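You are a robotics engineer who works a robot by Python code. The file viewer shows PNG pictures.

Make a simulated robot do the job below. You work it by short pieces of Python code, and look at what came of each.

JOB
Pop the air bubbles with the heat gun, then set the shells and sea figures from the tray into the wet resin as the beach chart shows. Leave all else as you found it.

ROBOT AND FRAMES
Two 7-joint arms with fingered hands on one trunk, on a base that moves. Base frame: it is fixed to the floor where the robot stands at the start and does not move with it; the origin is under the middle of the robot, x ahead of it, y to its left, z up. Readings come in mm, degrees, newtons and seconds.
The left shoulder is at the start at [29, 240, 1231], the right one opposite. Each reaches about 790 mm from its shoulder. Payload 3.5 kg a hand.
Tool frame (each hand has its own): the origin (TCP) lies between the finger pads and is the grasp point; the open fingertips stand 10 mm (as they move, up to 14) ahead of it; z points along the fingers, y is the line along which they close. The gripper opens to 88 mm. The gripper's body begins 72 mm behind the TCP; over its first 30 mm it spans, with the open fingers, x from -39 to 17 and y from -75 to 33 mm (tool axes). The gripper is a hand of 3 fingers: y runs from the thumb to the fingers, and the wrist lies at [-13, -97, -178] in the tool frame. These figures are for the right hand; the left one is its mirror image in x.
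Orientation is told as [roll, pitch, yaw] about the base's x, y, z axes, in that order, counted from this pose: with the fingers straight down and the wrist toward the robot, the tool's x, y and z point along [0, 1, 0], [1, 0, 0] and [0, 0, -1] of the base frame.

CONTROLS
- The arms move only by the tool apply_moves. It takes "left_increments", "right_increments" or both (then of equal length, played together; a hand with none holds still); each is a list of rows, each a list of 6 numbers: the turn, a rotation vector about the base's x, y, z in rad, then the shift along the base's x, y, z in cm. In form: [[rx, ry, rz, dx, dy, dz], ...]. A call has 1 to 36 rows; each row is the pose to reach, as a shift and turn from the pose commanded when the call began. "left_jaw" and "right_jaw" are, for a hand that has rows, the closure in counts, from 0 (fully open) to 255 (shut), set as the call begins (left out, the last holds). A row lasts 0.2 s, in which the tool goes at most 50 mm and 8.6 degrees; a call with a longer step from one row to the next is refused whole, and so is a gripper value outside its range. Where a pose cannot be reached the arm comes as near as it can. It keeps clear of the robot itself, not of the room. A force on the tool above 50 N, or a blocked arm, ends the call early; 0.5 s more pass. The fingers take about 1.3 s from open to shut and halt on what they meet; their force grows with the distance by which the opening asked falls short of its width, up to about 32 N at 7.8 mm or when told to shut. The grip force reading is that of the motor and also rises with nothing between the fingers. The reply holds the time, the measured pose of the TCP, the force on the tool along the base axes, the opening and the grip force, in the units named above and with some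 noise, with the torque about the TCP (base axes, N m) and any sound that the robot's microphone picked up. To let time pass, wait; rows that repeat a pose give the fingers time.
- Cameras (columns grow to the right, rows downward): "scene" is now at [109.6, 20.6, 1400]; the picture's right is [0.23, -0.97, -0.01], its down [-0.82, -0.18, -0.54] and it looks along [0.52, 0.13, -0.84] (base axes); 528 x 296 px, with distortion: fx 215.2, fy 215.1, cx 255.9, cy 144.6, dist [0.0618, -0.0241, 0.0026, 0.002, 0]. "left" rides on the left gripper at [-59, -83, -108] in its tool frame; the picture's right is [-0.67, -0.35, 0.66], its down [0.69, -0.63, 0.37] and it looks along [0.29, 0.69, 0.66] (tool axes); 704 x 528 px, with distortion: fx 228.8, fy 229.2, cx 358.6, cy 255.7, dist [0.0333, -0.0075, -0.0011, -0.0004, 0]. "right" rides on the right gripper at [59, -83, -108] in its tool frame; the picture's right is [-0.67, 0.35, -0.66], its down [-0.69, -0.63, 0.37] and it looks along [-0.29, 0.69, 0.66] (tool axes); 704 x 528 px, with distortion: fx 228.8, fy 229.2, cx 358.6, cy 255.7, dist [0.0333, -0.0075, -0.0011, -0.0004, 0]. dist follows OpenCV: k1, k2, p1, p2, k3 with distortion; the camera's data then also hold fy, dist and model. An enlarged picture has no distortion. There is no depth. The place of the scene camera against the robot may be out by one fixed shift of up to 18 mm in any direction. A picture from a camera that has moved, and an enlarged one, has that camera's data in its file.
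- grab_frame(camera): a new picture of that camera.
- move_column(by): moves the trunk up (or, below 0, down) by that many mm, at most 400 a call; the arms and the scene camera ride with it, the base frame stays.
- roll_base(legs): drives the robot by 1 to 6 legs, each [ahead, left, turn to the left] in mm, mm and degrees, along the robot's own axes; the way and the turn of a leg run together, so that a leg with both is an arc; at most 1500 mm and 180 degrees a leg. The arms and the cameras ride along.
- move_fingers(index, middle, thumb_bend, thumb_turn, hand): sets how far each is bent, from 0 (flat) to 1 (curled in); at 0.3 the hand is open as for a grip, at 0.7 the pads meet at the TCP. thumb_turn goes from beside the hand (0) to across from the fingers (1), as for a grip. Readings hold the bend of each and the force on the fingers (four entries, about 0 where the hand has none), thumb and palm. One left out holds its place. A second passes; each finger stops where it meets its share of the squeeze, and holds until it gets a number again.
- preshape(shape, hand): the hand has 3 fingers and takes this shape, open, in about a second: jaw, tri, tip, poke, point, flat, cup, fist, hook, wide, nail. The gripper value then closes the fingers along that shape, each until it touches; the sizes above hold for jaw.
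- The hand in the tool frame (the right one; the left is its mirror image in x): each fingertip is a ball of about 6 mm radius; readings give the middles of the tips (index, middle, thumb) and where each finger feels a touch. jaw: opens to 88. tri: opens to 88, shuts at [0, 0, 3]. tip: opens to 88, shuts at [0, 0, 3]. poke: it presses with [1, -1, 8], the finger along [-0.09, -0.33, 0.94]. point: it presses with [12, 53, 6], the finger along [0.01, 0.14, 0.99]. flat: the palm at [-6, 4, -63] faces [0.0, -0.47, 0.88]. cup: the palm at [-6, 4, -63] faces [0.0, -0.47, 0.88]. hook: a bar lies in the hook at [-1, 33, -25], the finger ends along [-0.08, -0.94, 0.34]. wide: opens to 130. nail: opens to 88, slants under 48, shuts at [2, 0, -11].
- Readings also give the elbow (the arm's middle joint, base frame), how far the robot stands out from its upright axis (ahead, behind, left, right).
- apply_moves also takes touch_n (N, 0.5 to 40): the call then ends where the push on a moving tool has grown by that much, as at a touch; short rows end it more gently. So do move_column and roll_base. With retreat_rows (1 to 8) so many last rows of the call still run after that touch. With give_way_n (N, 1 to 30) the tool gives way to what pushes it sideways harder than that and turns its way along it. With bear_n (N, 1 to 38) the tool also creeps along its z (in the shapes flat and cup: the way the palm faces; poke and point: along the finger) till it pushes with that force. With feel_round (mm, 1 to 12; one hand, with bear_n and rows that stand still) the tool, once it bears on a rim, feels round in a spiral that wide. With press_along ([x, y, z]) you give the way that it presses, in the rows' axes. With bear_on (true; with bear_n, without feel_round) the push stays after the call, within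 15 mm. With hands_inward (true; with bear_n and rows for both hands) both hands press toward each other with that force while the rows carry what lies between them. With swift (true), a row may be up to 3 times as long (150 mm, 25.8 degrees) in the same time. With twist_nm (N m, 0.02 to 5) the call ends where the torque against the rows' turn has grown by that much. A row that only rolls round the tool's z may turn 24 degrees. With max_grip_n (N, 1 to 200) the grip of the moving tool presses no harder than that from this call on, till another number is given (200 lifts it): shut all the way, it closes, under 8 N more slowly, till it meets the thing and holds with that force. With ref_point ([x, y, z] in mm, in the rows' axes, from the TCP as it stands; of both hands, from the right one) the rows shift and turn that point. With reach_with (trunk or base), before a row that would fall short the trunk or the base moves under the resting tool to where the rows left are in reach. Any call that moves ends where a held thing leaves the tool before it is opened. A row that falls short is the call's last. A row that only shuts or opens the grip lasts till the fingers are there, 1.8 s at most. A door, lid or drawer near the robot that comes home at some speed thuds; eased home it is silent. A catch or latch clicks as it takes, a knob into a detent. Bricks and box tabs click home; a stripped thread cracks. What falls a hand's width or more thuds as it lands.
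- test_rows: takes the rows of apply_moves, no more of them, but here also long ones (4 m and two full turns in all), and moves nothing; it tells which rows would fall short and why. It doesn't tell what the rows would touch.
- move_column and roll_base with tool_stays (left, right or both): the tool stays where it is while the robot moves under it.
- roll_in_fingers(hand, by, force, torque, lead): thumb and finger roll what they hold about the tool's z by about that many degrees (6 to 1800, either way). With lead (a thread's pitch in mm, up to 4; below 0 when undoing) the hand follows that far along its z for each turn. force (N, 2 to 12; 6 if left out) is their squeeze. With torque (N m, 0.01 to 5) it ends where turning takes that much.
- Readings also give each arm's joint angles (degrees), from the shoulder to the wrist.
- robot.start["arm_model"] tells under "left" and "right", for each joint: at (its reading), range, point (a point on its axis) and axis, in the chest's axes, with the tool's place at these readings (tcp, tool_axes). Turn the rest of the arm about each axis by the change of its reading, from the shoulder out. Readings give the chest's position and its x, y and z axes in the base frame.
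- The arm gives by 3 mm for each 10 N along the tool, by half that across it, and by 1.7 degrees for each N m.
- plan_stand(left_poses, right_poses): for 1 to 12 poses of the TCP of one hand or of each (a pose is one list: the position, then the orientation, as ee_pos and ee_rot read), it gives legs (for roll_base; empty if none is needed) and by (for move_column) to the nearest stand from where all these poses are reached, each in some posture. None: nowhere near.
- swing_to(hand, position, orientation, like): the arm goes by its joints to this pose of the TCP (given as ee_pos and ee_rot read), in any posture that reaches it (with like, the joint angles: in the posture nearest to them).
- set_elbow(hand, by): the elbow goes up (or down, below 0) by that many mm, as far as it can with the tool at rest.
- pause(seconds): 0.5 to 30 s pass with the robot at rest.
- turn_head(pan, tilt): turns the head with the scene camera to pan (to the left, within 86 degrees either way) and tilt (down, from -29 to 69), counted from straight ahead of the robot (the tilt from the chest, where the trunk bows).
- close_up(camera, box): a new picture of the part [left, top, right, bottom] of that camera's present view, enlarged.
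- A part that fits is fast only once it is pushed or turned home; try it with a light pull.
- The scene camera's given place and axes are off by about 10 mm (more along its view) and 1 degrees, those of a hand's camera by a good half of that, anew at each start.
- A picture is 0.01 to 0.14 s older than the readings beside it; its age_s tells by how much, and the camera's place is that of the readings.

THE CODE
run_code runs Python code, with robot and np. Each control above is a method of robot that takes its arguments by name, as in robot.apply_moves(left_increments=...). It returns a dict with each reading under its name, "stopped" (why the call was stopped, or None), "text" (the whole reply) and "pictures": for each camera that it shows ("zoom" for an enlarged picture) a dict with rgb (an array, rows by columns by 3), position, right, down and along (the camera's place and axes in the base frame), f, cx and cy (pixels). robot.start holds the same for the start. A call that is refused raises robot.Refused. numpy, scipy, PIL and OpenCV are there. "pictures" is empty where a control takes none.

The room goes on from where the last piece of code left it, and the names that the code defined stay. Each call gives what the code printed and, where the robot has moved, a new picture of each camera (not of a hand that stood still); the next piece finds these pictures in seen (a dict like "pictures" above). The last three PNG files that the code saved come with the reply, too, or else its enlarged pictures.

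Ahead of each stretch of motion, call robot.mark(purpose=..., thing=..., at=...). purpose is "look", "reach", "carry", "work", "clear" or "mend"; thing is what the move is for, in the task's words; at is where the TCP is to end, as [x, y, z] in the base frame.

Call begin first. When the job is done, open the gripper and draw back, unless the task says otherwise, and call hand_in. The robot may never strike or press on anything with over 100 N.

Request:
begin()

```text
The code runs in /workdir/runs/start0.
t: 0.0
left_ee_pos: [380.7, 140.3, 934.3]
left_ee_rot: [0.0, 0.2, -0.1]
left_wrist_force: [-0.8, 0.5, -0.1]
left_torque: [0.03, 0.0, 0.02]
left_width: 87.6
left_grasp_force: 0.0
left_shape: jaw
left_bend: [0.3, 0.3, 0.3, 0.97]
left_finger forces: [0.0, 0.1, 0.0, 0.1, 0.0, 0.0]
left_fingertips: [[-5.3, 49.1, 2.7], [9.6, 49.4, 3.3], [0.4, -49.5, 1.2]]
left_joint angles: [4.2, -8.1, -14.1, 132.0, 25.4, -120.2, 46.8]
left_elbow: [60.6, 191.7, 932.4]
right_ee_pos: [414.7, -193.7, 962.9]
right_ee_rot: [0.1, 0.2, -0.1]
right_wrist_force: [-0.8, -0.1, -0.9]
right_torque: [0.01, -0.05, 0.04]
right_width: 87.5
right_grasp_force: 0.1
right_shape: jaw
right_bend: [0.3, 0.3, 0.3, 0.97]
right_finger forces: [0.0, 0.0, 0.0, 0.1, 0.0, 0.0]
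right_fingertips: [[5.0, 48.7, 2.5], [-8.7, 49.6, 2.8], [0.2, -50.2, 1.7]]
right_joint angles: [14.3, -3.8, -1.2, 130.2, 40.6, -130.1, 48.5]
right_elbow: [112.9, -214.1, 941.1]
trunk travel left (down, up): [-307.0, 147.0]
robot x, y, heading: [-1.5, -1.9, 0.1]
stands out: [479.0, 265.0, 301.0, 301.0]
chest position: [-10.3, -0.1, 1231.6]
chest axes: [[0.9982, 0.0, -0.0603], [0.0, 1.0, 0.0002], [0.0603, -0.0002, 0.9982]]
head pan, tilt: [13.0, 54.3]
at 0 s; pictures: scene, right, left
```

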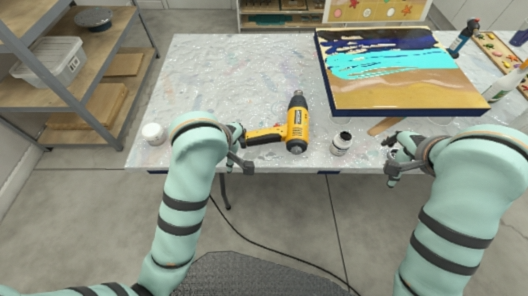

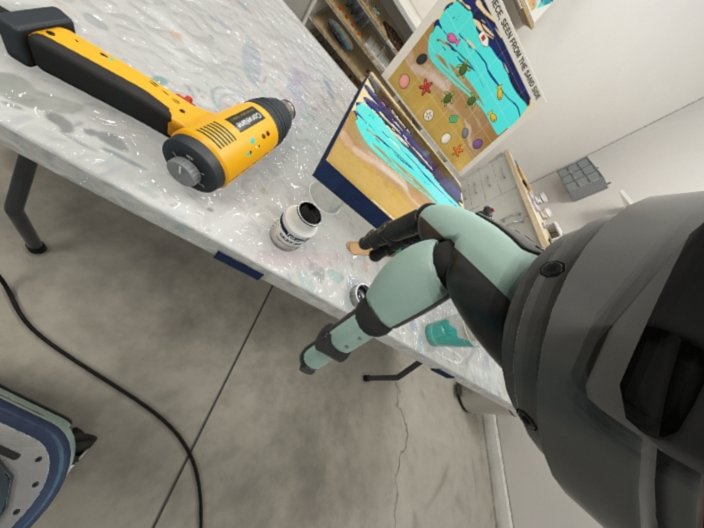

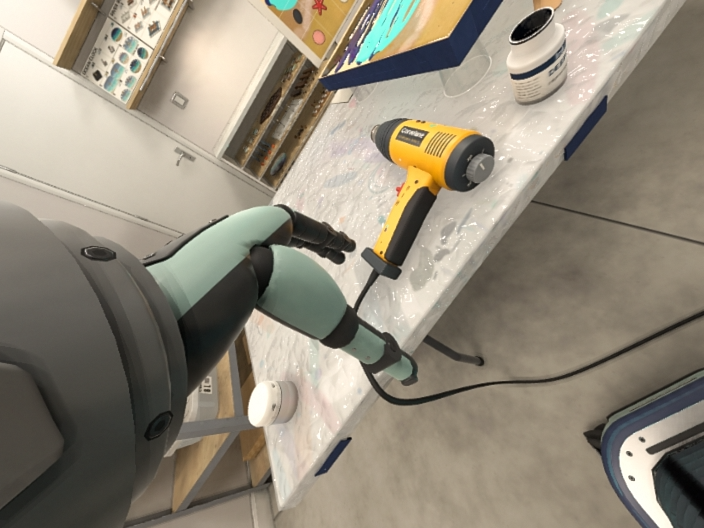

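```python
import numpy as np, cv2, json
from PIL import Image
print({k:(v if k not in('pictures','text','arm_model') else '...') for k,v in robot.start.items()})
print(robot.start['arm_model'])
for c,p in robot.start['pictures'].items():
    print(c,{k:v for k,v in p.items() if k!='rgb'})
r=robot.close_up(camera='scene',box=[300,0,528,130])
r=robot.close_up(camera='right',box=[380,0,560,180])
r=robot.close_up(camera='scene',box=[220,70,380,170])
print(r['text'])
```

```text
{'stopped': None, 'text': '...', 't': 0.0, 'left_ee_pos': [380.7, 140.3, 934.3], 'left_ee_rot': [0.0, 0.2, -0.1], 'left_wrist_force': [-0.8, 0.5, -0.1], 'left_torque': [0.03, 0.0, 0.02], 'left_width': 87.6, 'left_grasp_force': 0.0, 'left_shape': 'jaw', 'left_bend': [0.3, 0.3, 0.3, 0.97], 'left_finger forces': [0.0, 0.1, 0.0, 0.1, 0.0, 0.0], 'left_fingertips': [[-5.3, 49.1, 2.7], [9.6, 49.4, 3.3], [0.4, -49.5, 1.2]], 'left_joint angles': [4.2, -8.1, -14.1, 132.0, 25.4, -120.2, 46.8], 'left_elbow': [60.6, 191.7, 932.4], 'right_ee_pos': [414.7, -193.7, 962.9], 'right_ee_rot': [0.1, 0.2, -0.1], 'right_wrist_force': [-0.8, -0.1, -0.9], 'right_torque': [0.01, -0.05, 0.04], 'right_width': 87.5, 'right_grasp_force': 0.1, 'right_shape': 'jaw', 'right_bend': [0.3, 0.3, 0.3, 0.97], 'right_finger forces': [0.0, 0.0, 0.0, 0.1, 0.0, 0.0], 'right_fingertips': [[5.0, 48.7, 2.5], [-8.7, 49.6, 2.8], [0.2, -50.2, 1.7]], 'right_joint angles': [14.3, -3.8, -1.2, 130.2, 40.6, -130.1, 48.5], 'right_elbow': [112.9, -214.1, 941.1], 'trunk travel left (down, up)': [-307.0, 147.0], 'robot x, y, heading': [-1.5, -1.9, 0.1], 'stands out': [479.0, 265.0, 301.0, 301.0], 'chest position': [-10.3, -0.1, 1231.6], 'chest axes': [[0.9982, 0.0, -0.0603], [0.0, 1.0, 0.0002], [0.0603, -0.0002, 0.9982]], 'head pan, tilt': [13.0, 54.3], 'pictures':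 '...', 'arm_model': '...'}
{'left': {'at': [4.18, -8.05, -14.09, 132.01, 25.41, -120.23, 46.84], 'range': [[-66.0, 170.0], [-23.0, 147.0], [-147.0, 147.0], [2.0, 144.0], [-164.0, 164.0], [-164.0, 164.0], [-172.0, 172.0]], 'point': [[38.3, 173.2, 1.1], [39.8, 240.6, 1.1], [45.8, 227.8, -88.1], [87.7, 190.6, -293.3], [168.8, 173.3, -245.1], [298.7, 153.8, -101.8], [334.4, 153.9, -143.6]], 'axis': [[0.0004, -0.9554, -0.2954], [0.9972, -0.0215, 0.071], [-0.0672, 0.1409, 0.9877], [-0.2731, -0.9548, 0.1176], [-0.668, 0.1002, -0.7373], [-0.8049, -0.5926, -0.0296], [-0.6491, -0.0004, 0.7607]], 'slides': [False, False, False, False, False, False, False], 'tcp': [406.2, 141.2, -273.4], 'tool_axes': [[-0.0003, 1.0, 0.0002], [0.9982, 0.0003, 0.0606], [0.0606, 0.0003, -0.9982]]}, 'right': {'at': [14.27, -3.76, -1.25, 130.22, 40.65, -130.1, 48.5], 'range': [[-66.0, 170.0], [-23.0, 147.0], [-147.0, 147.0], [2.0, 144.0], [-164.0, 164.0], [-164.0, 164.0], [-172.0, 172.0]], 'point': [[38.3, -172.8, 1.1], [43.2, -240.0, 1.7], [64.1, -233.3, -85.9], [140.9, -215.0, -283.5], [217.8, -209.4, -226.5], [332.3, -204.6, -69.4], [368.0, -204.7, -111.3]], 'axis': [[-0.0004, -0.9553, 0.2957], [-0.9688, -0.0729, -0.2368], [0.2316, 0.0739, -0.97], [0.1093, -0.9928, -0.0496], [0.5886, 0.0245, 0.808], [0.818, -0.5738, 0.0404], [0.649, -0.0002, -0.7608]], 'slides': [False, False, False, False, False, False, False], 'tcp': [439.7, -192.0, -241.1], 'tool_axes': [[0.0, 1.0, -0.0002], [0.9982, 0.0, 0.0604], [0.0604, -0.0002, -0.9982]]}}
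scene {'position': array([ 109.6,   20.6, 1400. ]), 'right': array([ 0.2253, -0.9742, -0.0138]), 'down': array([-0.8246, -0.1831, -0.5353]), 'along': array([ 0.519 ,  0.132 , -0.8445]), 'f': 215.2, 'cx': 255.9, 'cy': 144.6, 'fy': 215.1, 'dist': array([ 0.0618, -0.0241,  0.0026,  0.002 ,  0.    ]), 'model': 'radial', 'age_s': 0.053}
right {'position': array([ 330.6, -133.1, 1068. ]), 'right': array([ 0.3487, -0.67  ,  0.6553]), 'down': array([-0.6295, -0.6855, -0.3659]), 'along': array([ 0.6944, -0.285 , -0.6608]), 'f': 228.8, 'cx': 358.6, 'cy': 255.7, 'fy': 229.2, 'dist': array([ 0.0333, -0.0075, -0.0011, -0.0004,  0.    ]), 'model': 'radial', 'age_s': 0.044}
left {'position': array([ 297.1,   82. , 1040.3]), 'right': array([-0.3479, -0.6691, -0.6566]), 'down': array([-0.6309,  0.6852, -0.364 ]), 'along': array([ 0.6935,  0.2877, -0.6606]), 'f': 228.8, 'cx': 358.6, 'cy': 255.7, 'fy': 229.2, 'dist': array([ 0.0333, -0.0075, -0.0011, -0.0004,  0.    ]), 'model': 'radial', 'age_s': 0.035}
2.97 times; it has an f, cx and cy of its own
at 0 s; pictures: 002_zoom.png, 003_zoom.png, 004_zoom.png
```

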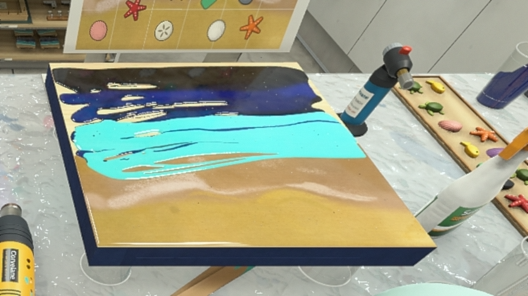

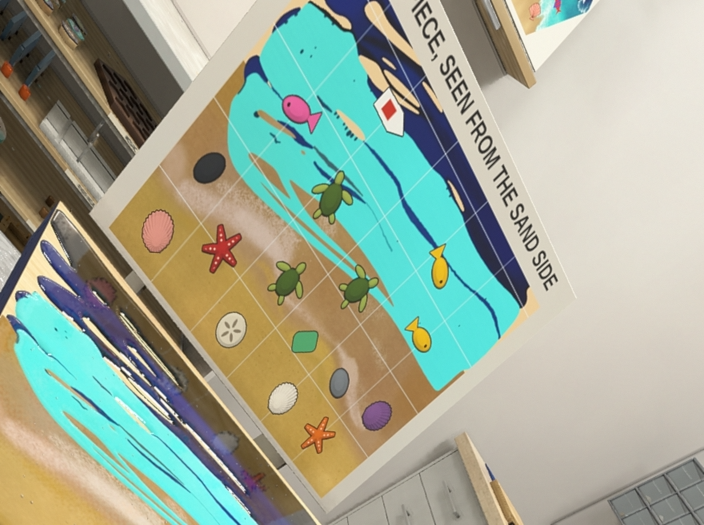

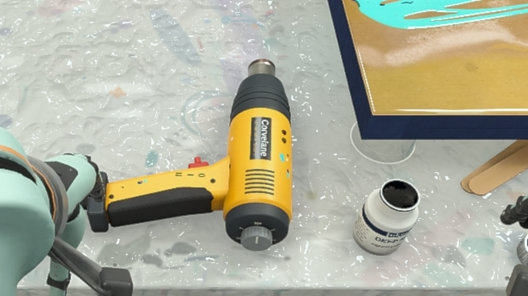

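```python
robot.mark(purpose='look',thing='beach chart and tray',at=[414.7,-193.7,962.9])
r=robot.turn_head(pan=-27,tilt=34)
print(r['text'])
S0=robot.grab_frame(camera='scene')['pictures']['scene']
print({k:v for k,v in S0.items() if k!='rgb'})
```

```text
t: 1.5
left_ee_pos: [380.7, 140.3, 934.5]
left_ee_rot: [0.1, 0.2, -0.1]
left_wrist_force: [-0.8, -0.7, 0.4]
left_torque: [0.05, -0.01, -0.02]
left_width: 87.6
left_grasp_force: 0.0
left_shape: jaw
left_bend: [0.3, 0.3, 0.3, 0.97]
left_finger forces: [0.0, 0.0, 0.0, 0.0, 0.1, 0.0]
left_fingertips: [[-5.3, 49.1, 2.7], [9.6, 49.4, 3.3], [0.4, -49.5, 1.2]]
left_joint angles: [4.2, -8.2, -14.0, 132.0, 25.4, -120.4, 46.8]
left_elbow: [60.6, 186.9, 931.8]
right_ee_pos: [414.5, -193.4, 962.9]
right_ee_rot: [0.1, 0.2, -0.1]
right_wrist_force: [-0.6, 0.0, -0.1]
right_torque: [0.01, 0.0, 0.02]
right_width: 87.5
right_grasp_force: 0.1
right_shape: jaw
right_bend: [0.3, 0.3, 0.3, 0.97]
right_finger forces: [0.0, 0.0, 0.0, 0.0, 0.0, 0.0]
right_fingertips: [[5.0, 48.7, 2.5], [-8.7, 49.6, 2.8], [0.2, -50.2, 1.7]]
right_joint angles: [14.3, -3.9, -1.2, 130.2, 40.6, -130.2, 48.5]
right_elbow: [112.9, -214.1, 941.1]
trunk travel left (down, up): [-307.0, 147.0]
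robot x, y, heading: [-1.5, -1.9, 0.1]
stands out: [479.0, 265.0, 301.0, 301.0]
chest position: [-10.3, -0.1, 1231.6]
chest axes: [[0.9982, 0.0, -0.0603], [0.0, 1.0, 0.0002], [0.0603, -0.0002, 0.9982]]
head pan, tilt: [-27.1, 34.0]
{'position': array([ 125.4,  -53.1, 1436.4]), 'right': array([-0.4546, -0.8903,  0.0273]), 'down': array([-0.5463,  0.2545, -0.798 ]), 'along': array([ 0.7035, -0.3777, -0.6021]), 'f': 215.2, 'cx': 255.9, 'cy': 144.6, 'fy': 215.1, 'dist': array([ 0.0618, -0.0241,  0.0026,  0.002 ,  0.    ]), 'model': 'radial', 'age_s': 0.025}
at 1 s; pictures: scene
```

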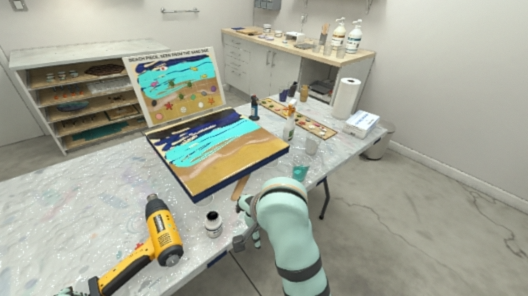

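```python
Z={}
Z['chart0']=robot.close_up(camera='scene',box=[105,42,255,132])['pictures']['zoom']
Z['canvas0']=robot.close_up(camera='scene',box=[135,103,300,203])['pictures']['zoom']
Z['tray0']=robot.close_up(camera='scene',box=[240,80,370,165])['pictures']['zoom']
for k,p in Z.items(): print(k,p['rgb'].shape,{k:v for k,v in p.items() if k!='rgb'})
def save(p,name,s=1):
    im=p['rgb'] if isinstance(p,dict) else p
    im=np.asarray(im).astype(np.uint8)
    if s!=1: im=cv2.resize(im,None,fx=s,fy=s,interpolation=cv2.INTER_CUBIC)
    Image.fromarray(im).save(name)
save(Z['chart0'],'a.png',2);save(Z['canvas0'],'b.png',2);save(Z['tray0'],'c.png',2)
```

```text
chart0 (296, 528, 3) {'position': array([ 125.4,  -53.1, 1436.4]), 'right': array([-0.4546, -0.8903,  0.0273]), 'down': array([-0.5463,  0.2545, -0.798 ]), 'along': array([ 0.7035, -0.3777, -0.6021]), 'f': 714.7, 'cx': 511.2, 'cy': 337.9, 'age_s': 0.025}
canvas0 (296, 528, 3) {'position': array([ 125.4,  -53.1, 1436.4]), 'right': array([-0.4546, -0.8903,  0.0273]), 'down': array([-0.5463,  0.2545, -0.798 ]), 'along': array([ 0.7035, -0.3777, -0.6021]), 'f': 640.6, 'cx': 376.0, 'cy': 123.5, 'age_s': 0.025}
tray0 (296, 528, 3) {'position': array([ 125.4,  -53.1, 1436.4]), 'right': array([-0.4546, -0.8903,  0.0273]), 'down': array([-0.5463,  0.2545, -0.798 ]), 'along': array([ 0.7035, -0.3777, -0.6021]), 'f': 751.4, 'cx': 95.9, 'cy': 224.9, 'age_s': 0.025}
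at 1 s; pictures: a.png, b.png, c.png
```

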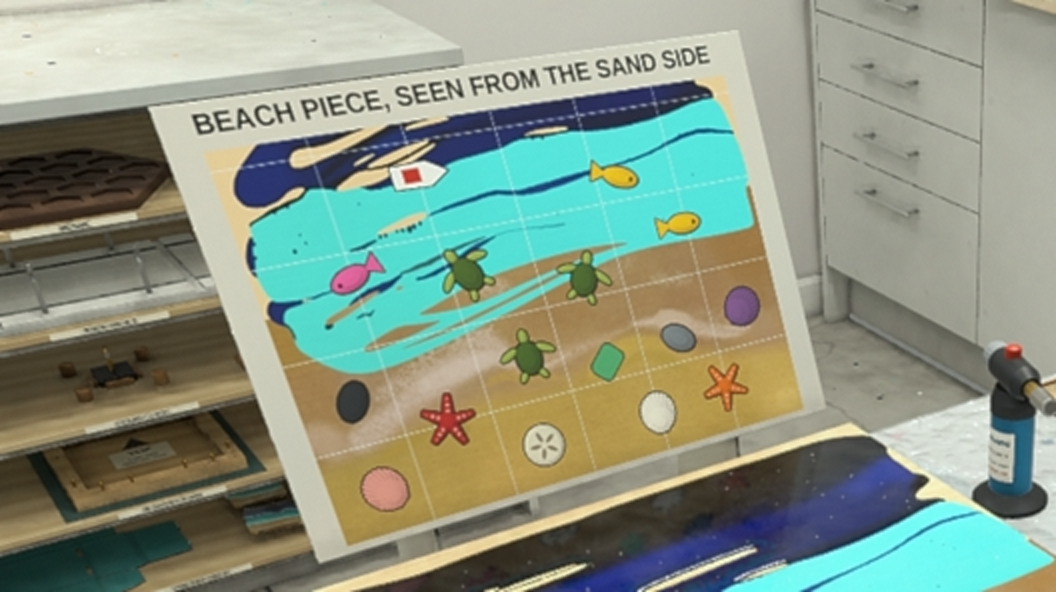

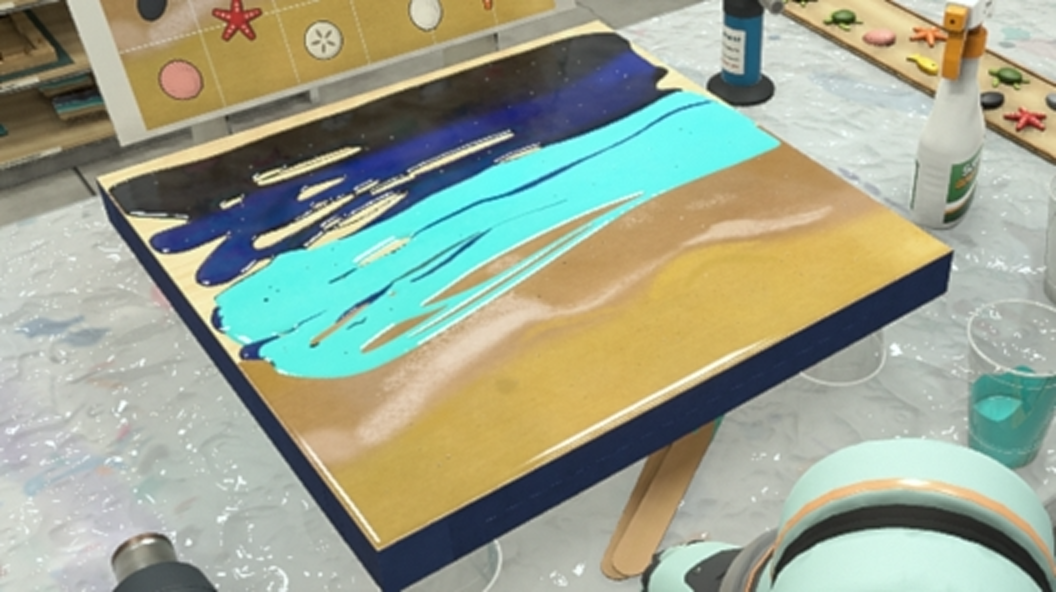

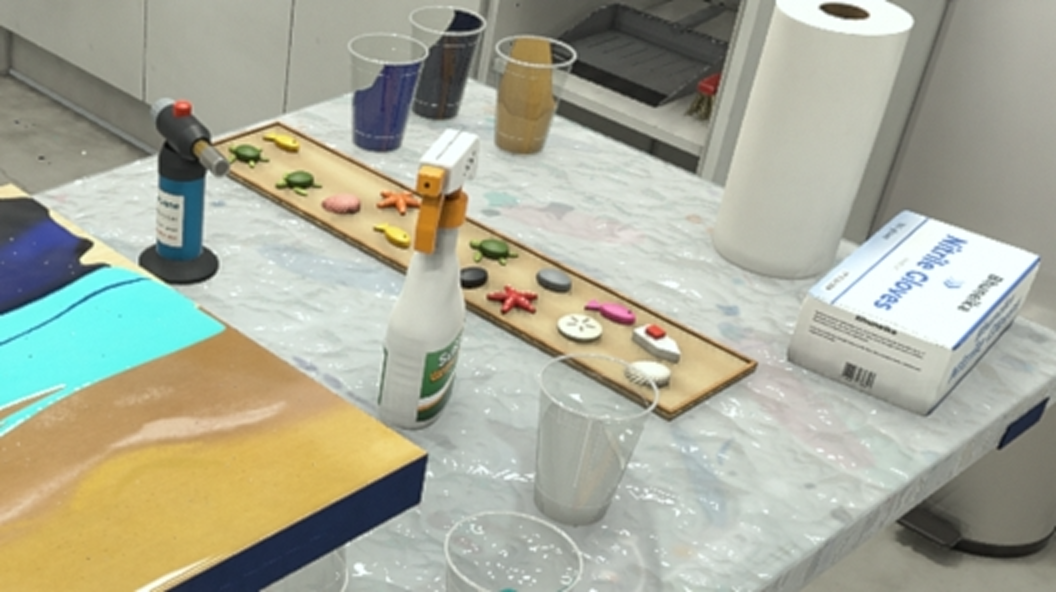

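```python
from scipy.spatial.transform import Rotation as Rot
from scipy.optimize import least_squares
def camR(p): return np.array([p['right'],p['down'],p['along']]).T
def Kof(p): return np.array([[p['f'],0,p['cx']],[0,p.get('fy',p['f']),p['cy']],[0,0,1.]])
def Dof(p): return np.array(p['dist'],float) if p.get('dist') is not None else np.zeros(5)
def ray(p,u,v):
    x=cv2.undistortPointsIter(np.array([[[u,v]]],float),Kof(p),Dof(p),None,None,(cv2.TERM_CRITERIA_COUNT,50,0))[0,0]
    d=camR(p)@np.array([x[0],x[1],1.]); return np.array(p['position'],float),d/np.linalg.norm(d)
def onz(p,u,v,z):
    o,d=ray(p,u,v); return o+d*(z-o[2])/d[2]
def proj(p,X):
    X=np.atleast_2d(np.array(X,float)); Xc=(X-p['position'])@camR(p)
    x=Xc[:,0]/Xc[:,2];y=Xc[:,1]/Xc[:,2];k1,k2,p1,p2,k3=Dof(p);r2=x*x+y*y
    rad=1+k1*r2+k2*r2*r2+k3*r2**3
    xd=x*rad+2*p1*x*y+p2*(r2+2*x*x);yd=y*rad+p1*(r2+2*y*y)+2*p2*x*y
    return np.c_[p['f']*xd+p['cx'],p.get('fy',p['f'])*yd+p['cy']]
def tri(obs):
    A=np.zeros((3,3));b=np.zeros(3);rs=[]
    for p,u,v in obs:
        o,d=ray(p,u,v);M=np.eye(3)-np.outer(d,d);A+=M;b+=M@o;rs.append((o,d))
    X=np.linalg.solve(A,b)
    return X,[round(float(np.linalg.norm(np.cross(X-o,d))),1) for o,d in rs]
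def zoom(cam,box): return robot.close_up(camera=cam,box=[int(b) for b in box])['pictures']['zoom']
np.set_printoptions(precision=1,suppress=True)
Z['chartA']=zoom('scene',[118,42,233,130])
Z['gunL']=zoom('left',[340,90,520,290])
Z['gunR']=zoom('right',[0,0,310,210])
save(Z['chartA'],'a.png',2.5);save(Z['gunL'],'b.png',1.5);save(Z['gunR'],'c.png',1.5)
```

```text
at 1 s; pictures: a.png, b.png, c.png
```

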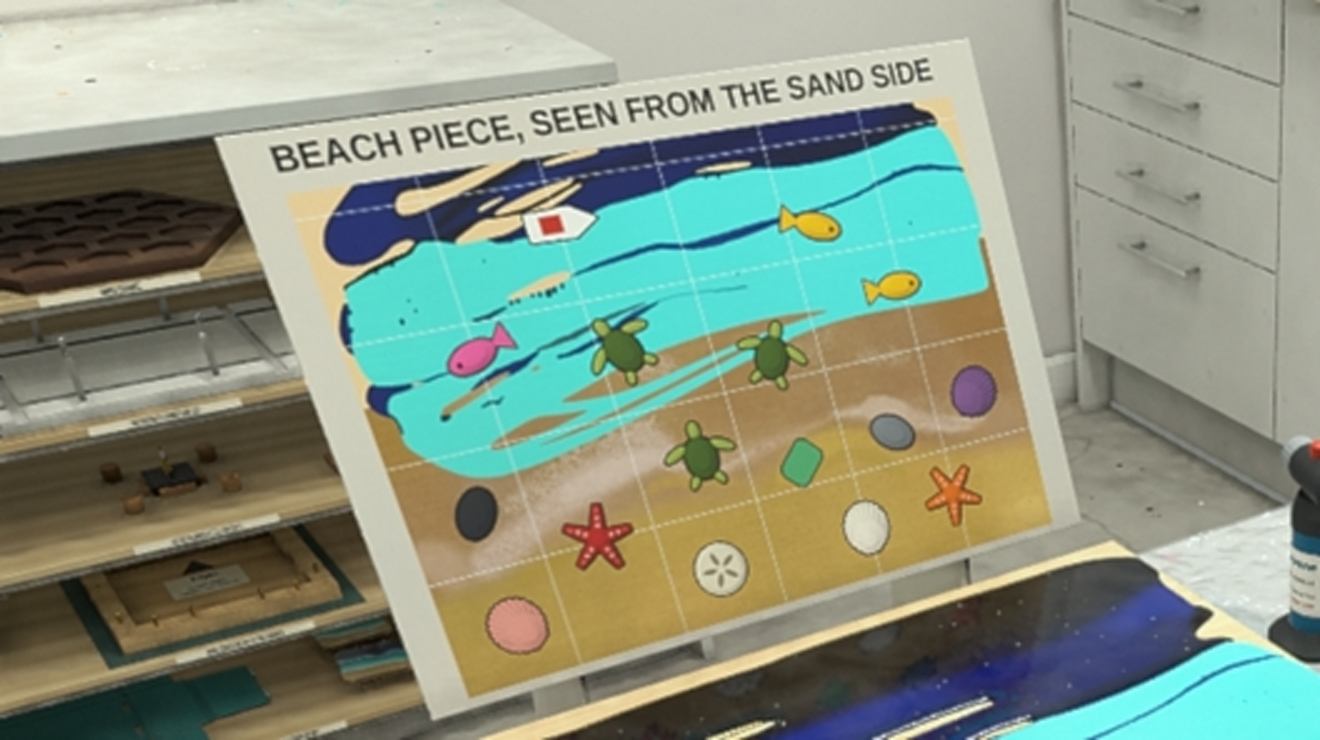

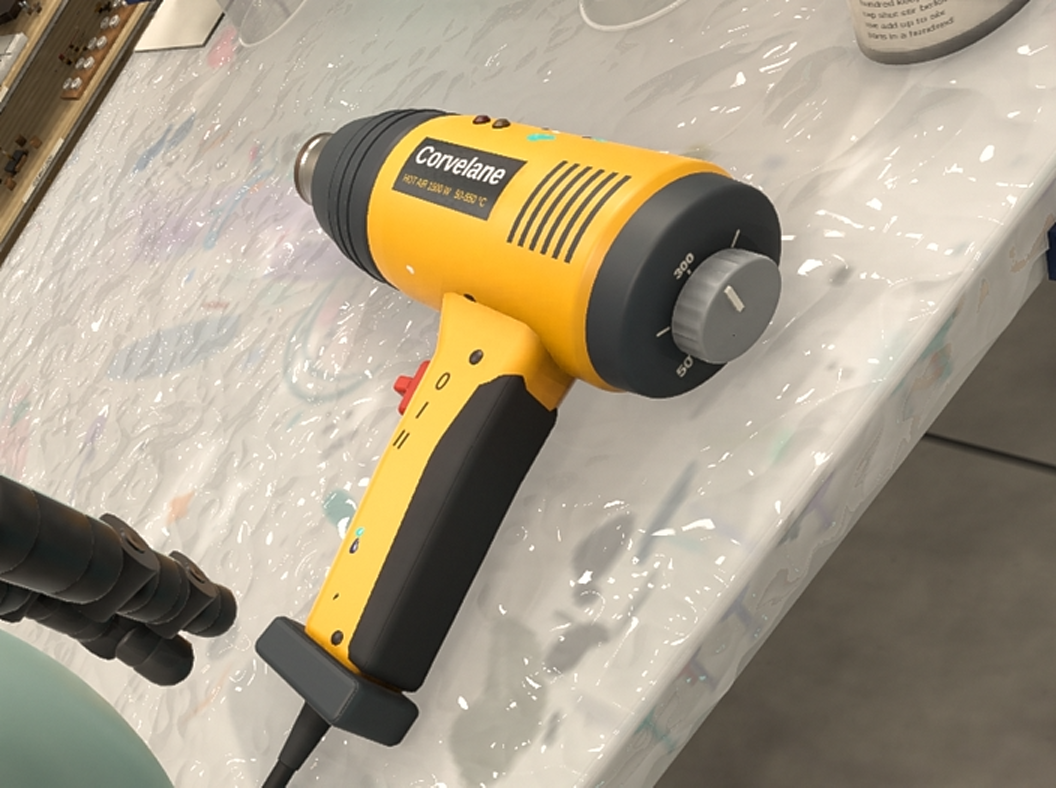

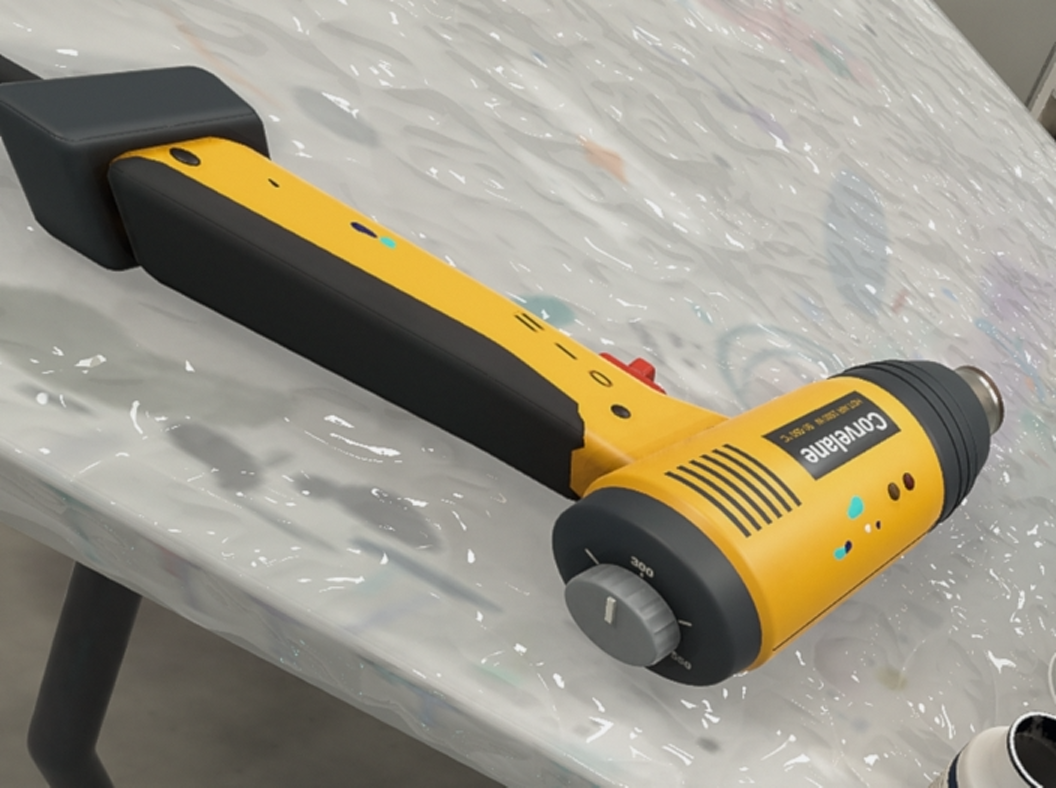

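```python
def sc(u,v,s): return ((u+0.5)/s-0.5,(v+0.5)/s-0.5)
L,R_=Z['gunL'],Z['gunR']
pts={'screw0':((476,357),(621,411)),'screwbase':((337,637),(184,157)),'ledred':((482,119),(908,481)),'led2':((500,123),(894,491)),
'O':((442,381),(600,378)),'I':((421,410),(566,351)),'II':((401,439),(529,321)),'dial':((735,298),(610,610)),'cyan':((359,532),(388,242)),'dot':((337,597),(273,183)),
'labelTL':((424,138),(902,432)),'labelTR':((527,161),(816,478)),'labelBR':((487,221),(762,436))}
G={}
for k,(a,b) in pts.items():
    X,e=tri([(L,*sc(*a,1.5)),(R_,*sc(*b,1.5))]);G[k]=X;print(k,X,e, proj(S0,X),proj(robot.start['pictures']['scene'],X))
Z['sw_L']=zoom('left',[385,165,445,225]);Z['sw_R']=zoom('right',[150,75,220,135])
Z['sw_S']=zoom('scene',[90,190,210,296])
save(Z['sw_L'],'a.png',1.5);save(Z['sw_R'],'b.png',1.5);save(Z['sw_S'],'c.png',2)
```

```text
screw0 [564.4  48.8 804.8] [0.9, 0.9] [[152.1 242.9]] [[280.1 126.8]]
screwbase [525.9 154.5 793.2] [0.4, 0.4] [[111.4 275.8]] [[247.7 132.2]]
ledred [635.4 -17.2 822.3] [2.1, 2.1] [[170.4 212. ]] [[302.6 111.1]]
led2 [624.5 -18.5 822.1] [2.1, 2.1] [[171.4 214.5]] [[302.6 113.5]]
O [570.1  62.4 803.5] [1.1, 1.1] [[147.  243.5]] [[276.4 125. ]]
I [569.4  75.  801.8] [1.1, 1.1] [[142.4 246. ]] [[272.8 124.9]]
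II [567.7  87.6 800.9] [0.8, 0.8] [[137.7 248.6]] [[269.1 124.8]]
dial [501.7  -9.2 802. ] [0.6, 0.6] [[176.7 253.5]] [[294.4 145.3]]
cyan [553.6 122.9 796.2] [0.7, 0.7] [[124.4 259.8]] [[258.4 127. ]]
dot [540.6 145.6 793.6] [0.2, 0.2] [[115.3 268.8]] [[251.2 129.3]]
labelTL [650.   -0.2 826.9] [2.5, 2.5] [[163.9 209.7]] [[298.5 106.4]]
labelTR [586.9  -7.5 829.5] [1.3, 1.3] [[169.3 224. ]] [[298.4 119.9]]
labelBR [585.3  14.3 826.2] [1.3, 1.3] [[162. 228.]] [[291.7 119.9]]
at 1 s; pictures: a.png, b.png, c.png
```

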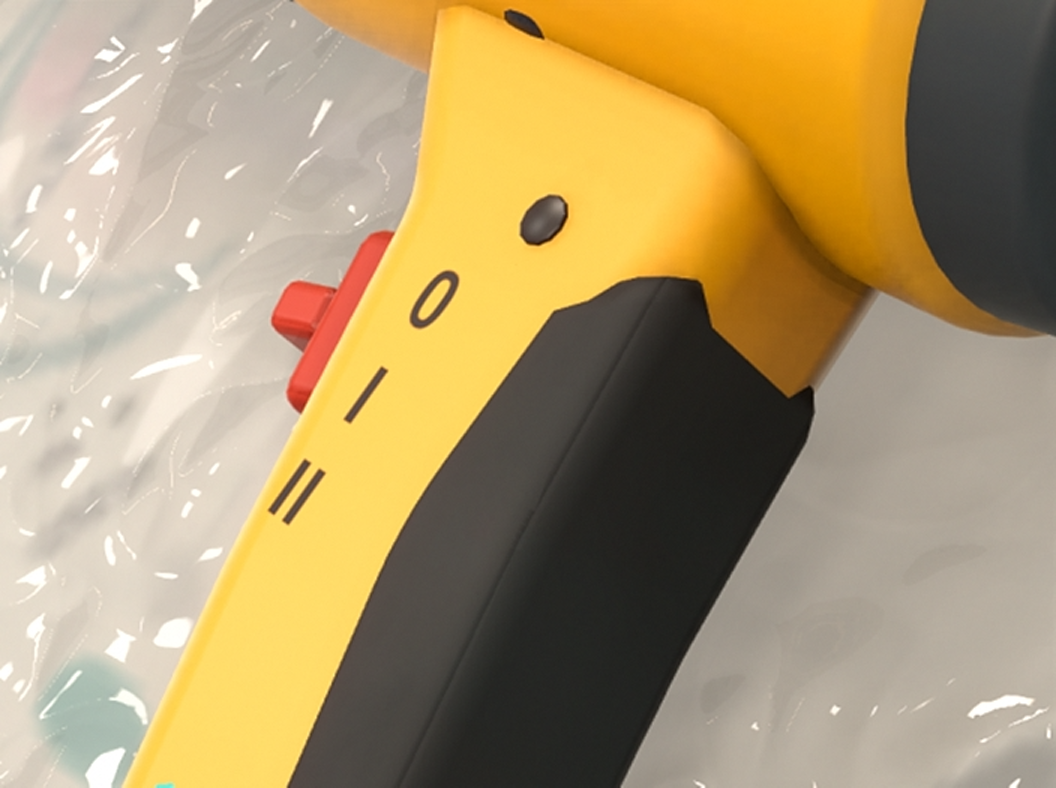

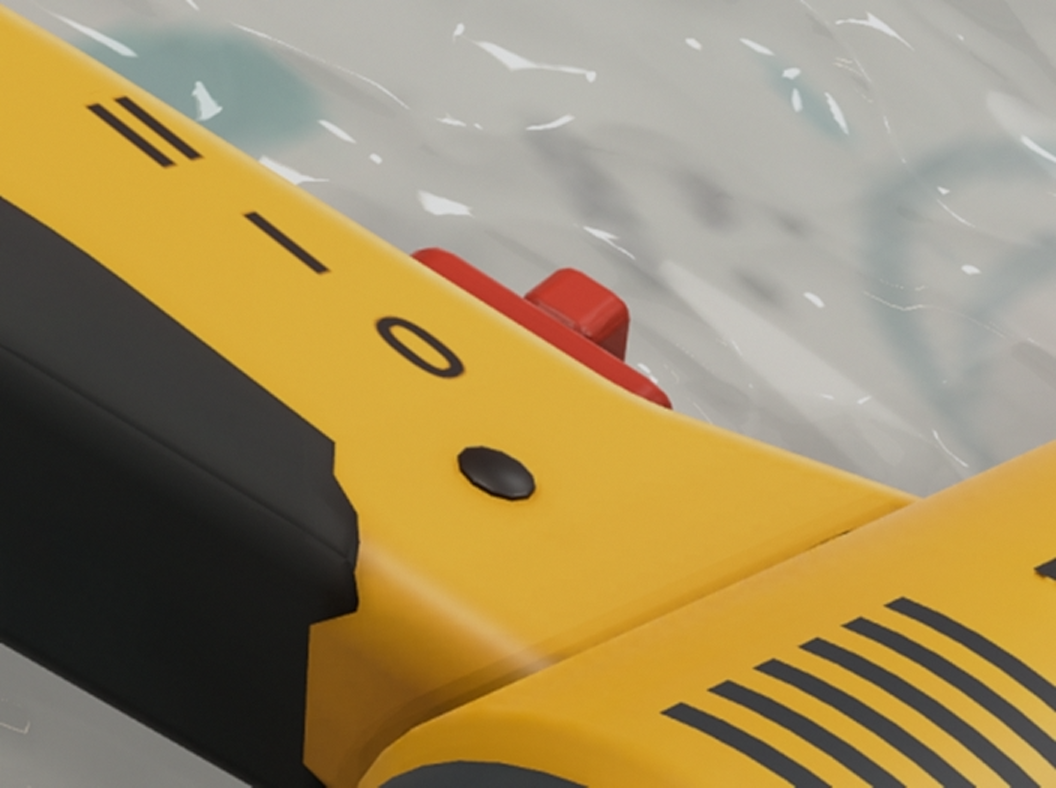

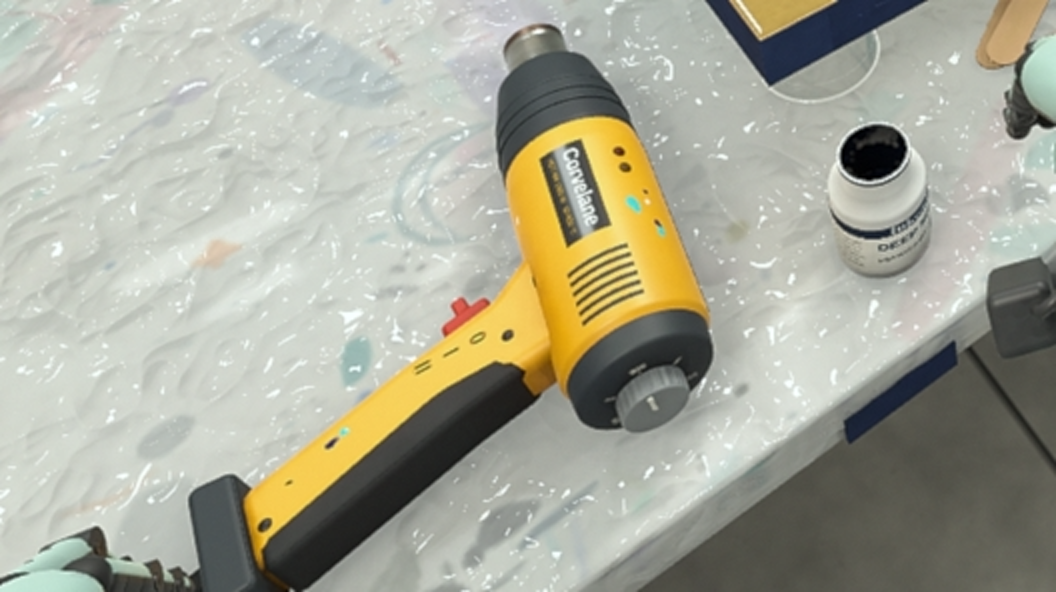

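```python
Z['cvR']=zoom('right',[295,60,485,240]);Z['cvL']=zoom('left',[300,0,580,120])
Z['cvS']=zoom('scene',[140,103,295,205])
save(Z['cvR'],'a.png',1.5);save(Z['cvL'],'b.png',1.5);save(Z['cvS'],'c.png',2.5)
```

```text
at 1 s; pictures: a.png, b.png, c.png
```

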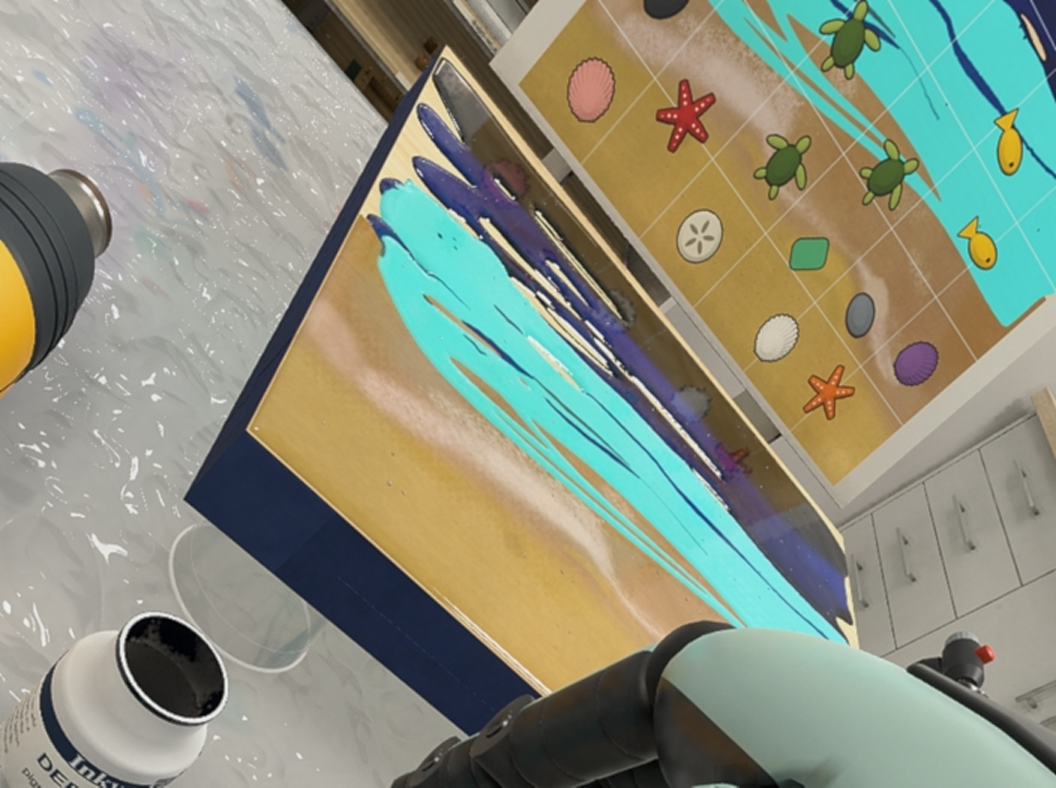

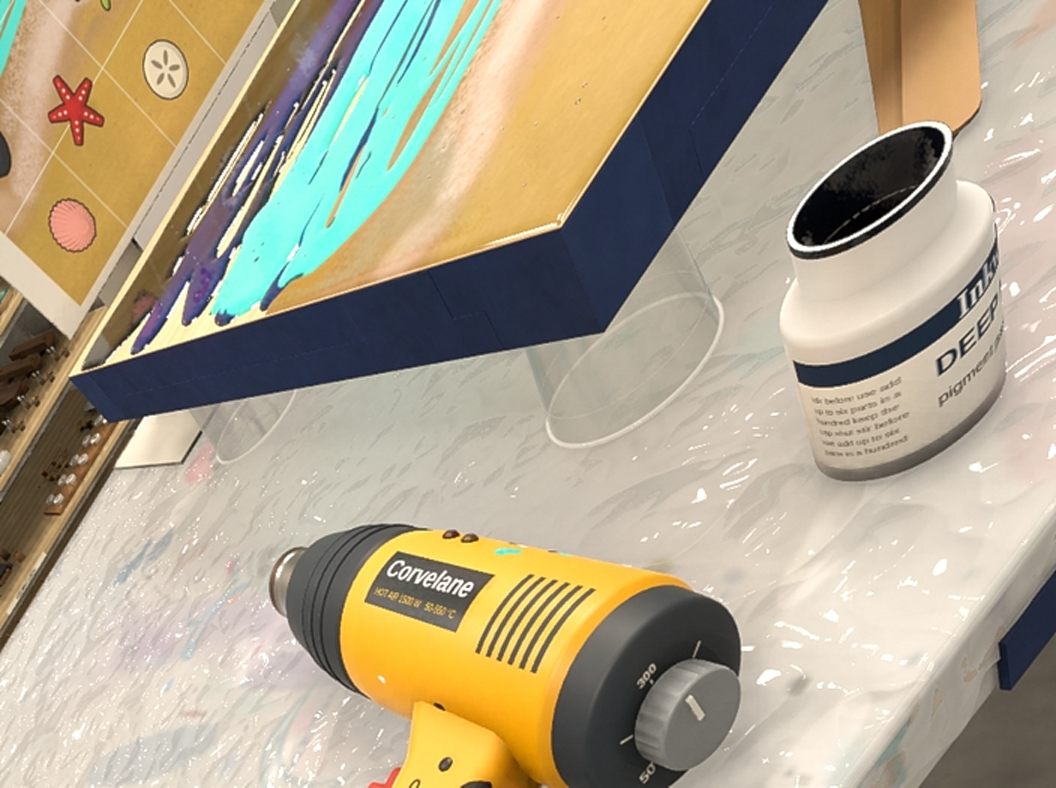

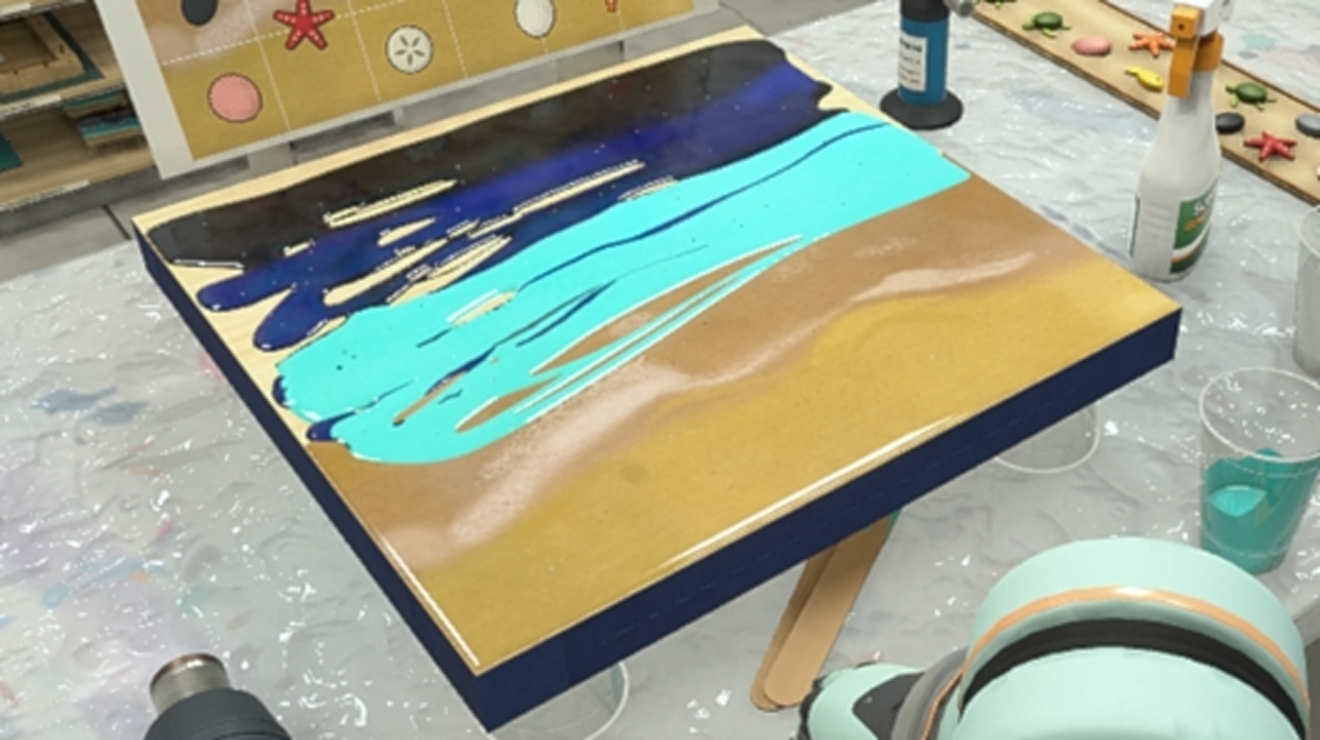

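```python
OBS=[]  # (cam, pic, u, v, pointname, weight sigma in px of that pic)
def add(cam,p,s,d,sig=1.0):
    for k,(u,v) in d.items(): OBS.append((cam,p,*sc(u,v,s),k,sig))
add('left',L,1.5,{k:v[0] for k,v in pts.items()});add('right',R_,1.5,{k:v[1] for k,v in pts.items()})
add('scene',Z['sw_S'],2,dict(screw0=(507,335),screwbase=(264,525),ledred=(619,151),led2=(624,167),O=(477,337),I=(450,352),II=(423,367),dial=(653,404),cyan=(344,432),dot=(289,483),labelTL=(580,138),labelTR=(609,231),labelBR=(567,247)))
add('right',Z['cvR'],1.5,dict(FL=(247,430),FLb=(185,498),BL=(445,45),BR=(843,535),cpink=(591,89),cstar=(687,115),cdollar=(699,235),ddot=(440,236),cwhite=(776,337)))
add('left',Z['cvL'],1.5,dict(FL=(561,226),FLb=(605,330),BL=(71,376),cpink=(72,225),cstar=(75,108),cdollar=(165,70),ddot=(261,243)))
add('scene',Z['cvS'],2.5,dict(FL=(475,675),FLb=(490,733),BL=(132,219),BR=(748,26),cpink=(236,97),cstar=(304,21),cdollar=(409,49),ddot=(338,368),cwhite=(534,15)))
CAL={c:np.zeros(6) for c in('scene','left','right')}
def corr(p,cam,cal=None):
    c=(cal or CAL)[cam];Rm=camR(p);q=dict(p)
    q['position']=np.array(p['position'],float)+Rm@c[3:]
    R2=Rm@Rot.from_rotvec(c[:3]).as_matrix();q['right'],q['down'],q['along']=R2.T
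    return q
PRI={'scene':np.array([.012]*3+[12]*3),'left':np.array([.007]*3+[4]*3),'right':np.array([.007]*3+[4]*3)}
PT={}
def BA(fixed={},extra=None,verbose=True):
    names=sorted({o[4] for o in OBS if o[4] not in fixed})
    for n in names:
        if n not in PT: PT[n]=tri([(corr(o[1],o[0]),o[2],o[3]) for o in OBS if o[4]==n])[0]
    cams=list(CAL)
    x0=np.r_[np.concatenate([CAL[c] for c in cams]),np.concatenate([PT[n] for n in names])]
    groups={}
    for i,o in enumerate(OBS): groups.setdefault(id(o[1]),[]).append(i)
    def un(x):
        cal={c:x[6*i:6*i+6] for i,c in enumerate(cams)};P={n:x[18+3*i:21+3*i] for i,n in enumerate(names)};P.update(fixed);return cal,P
    def res(x):
        cal,P=un(x);r=np.zeros((len(OBS),2))
        for g in groups.values():
            o=OBS[g[0]];q=corr(o[1],o[0],cal)
            r[g]=(proj(q,[P[OBS[i][4]] for i in g])-[[OBS[i][2],OBS[i][3]] for i in g])/np.array([[OBS[i][5]] for i in g])
        out=[r.ravel()]+[cal[c]/PRI[c] for c in cams]
        if extra: out.append(np.array(extra(P,cal)))
        return np.concatenate(out)
    s=least_squares(res,x0,x_scale=np.r_[np.tile([.002]*3+[1]*3,3),np.ones(3*len(names))],loss='soft_l1',f_scale=2)
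    cal,P=un(s.x);CAL.update(cal);PT.update(P)
    r=s.fun[:2*len(OBS)].reshape(-1,2);e=np.linalg.norm(r,axis=1)
    if verbose:
        print('rms',np.sqrt((e**2).mean()),[(OBS[i][0],OBS[i][4],round(e[i],1)) for i in np.argsort(-e)[:5]])
        for c in cams: print(c,np.degrees(CAL[c][:3]).round(2).tolist(),CAL[c][3:])
BA(extra=lambda P,c:[(P['FL'][2]-P['BL'][2])/1.5,(P['FL'][2]-P['BR'][2])/1.5,(P['FL'][0]-P['FLb'][0])/1,(P['FL'][1]-P['FLb'][1])/1])
for k,v in PT.items(): print(k,v)
print('FR',onz(corr(Z['cvS'],'scene'),*sc(1182,308,2.5),PT['FL'][2]))
```

```text
rms 0.6951578037459507 [('scene', 'ddot', np.float64(2.9)), ('scene', 'labelTR', np.float64(2.8)), ('right', 'ddot', np.float64(1.8)), ('right', 'labelTR', np.float64(1.1)), ('left', 'ddot', np.float64(1.0))]
scene [0.6, -0.33, -0.66] [-2.6 -0.8 31.1]
left [-0.07, -0.09, 0.49] [-1.1  2.5  3.4]
right [0.1, 0.13, -0.04] [ 3.3  2.4 -3.7]
BL [1105.6    6.6  857.3]
BR [1208.7 -443.9  857.8]
FL [ 652.9 -102.2  857.7]
FLb [ 652.8 -102.1  817.1]
I [574.6  79.1 795.9]
II [572.6  91.8 795.4]
O [575.7  66.3 797.3]
cdollar [1194.3 -187.7  896.2]
cpink [1165.6  -69.9  897.8]
cstar [1192.  -123.9  930.5]
cwhite [1209.1 -281.3  897.6]
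cyan [557.4 127.5 791.5]
ddot [885.4 -86.4 866.4]
dial [506.7  -6.8 793.7]
dot [543.8 150.4 789.6]
labelBR [592.3  17.  819.5]
labelTL [659.3   1.8 820. ]
labelTR [593.7  -5.3 822.6]
led2 [633.6 -16.9 814.5]
ledred [645.  -15.7 814.6]
screw0 [570.1  52.4 798.3]
screwbase [528.8 159.6 789.1]
FR [ 756.8 -551.   857.7]
at 1 s; pictures: none, as the robot has not moved
```

```python
P0={c:corr(robot.start['pictures'][c],c) for c in CAL}
print('left foot',onz(P0['right'],37,249,0),onz(P0['left'],480,361,0),onz(P0['scene'],228,208,0))
print('right foot',onz(P0['right'],366,378,0))
for uv in [(0,275),(50,343),(130,395),(190,455),(200,527)]: print('cord R',onz(P0['right'],*uv,4))
for uv in [(210,197),(245,238),(300,260),(360,295)]: print('cord S',onz(P0['scene'],*uv,4))
print('cord L',onz(P0['left'],703,313,4),onz(P0['left'],580,372,4))
for uv in [(126,166),(240,168),(380,169),(175,33)]: print('edge',onz(P0['scene'],*uv,760))
print('base front', onz(P0['right'],75,430,200),onz(P0['left'],602,445,200),tri([(P0['right'],96,438),(P0['left'],584,435)]))
robot.mark(purpose='look',thing='heat gun cord',at=[414.7,-193.7,962.9])
r=robot.turn_head(pan=-84,tilt=55)
S1=robot.grab_frame(camera='scene')['pictures']['scene'];save(S1,'a.png',2)
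```

```text
left foot [496.1 309.    0. ] [496.5 312.7   0. ] [480.1 314.9   0. ]
right foot [  810.4 -1000.      0. ]
cord R [403.4 287.7   4. ]
cord R [335.4  78.6   4. ]
cord R [ 319.  -166.1    4. ]
cord R [ 264.9 -423.4    4. ]
cord R [ 146.9 -574.8    4. ]
cord S [520.  450.7   4. ]
cord S [336.3 162.9   4. ]
cord S [ 302.5 -162.3    4. ]
cord S [ 224.6 -473.3    4. ]
cord L [ 315.  -220.9    4. ] [333.3  90.2   4. ]
edge [338.3 512.2 760. ]
edge [413.4 157.8 760. ]
edge [ 512.6 -264.   760. ]
edge [1071.2  688.3  760. ]
base front [ 235.2 -131.2  200. ] [208.7 167.7 200. ] (array([ 432.4,  -74.4, 2373.9]), [30.3, 30.3])
at 3 s; pictures: scene, a.png
```

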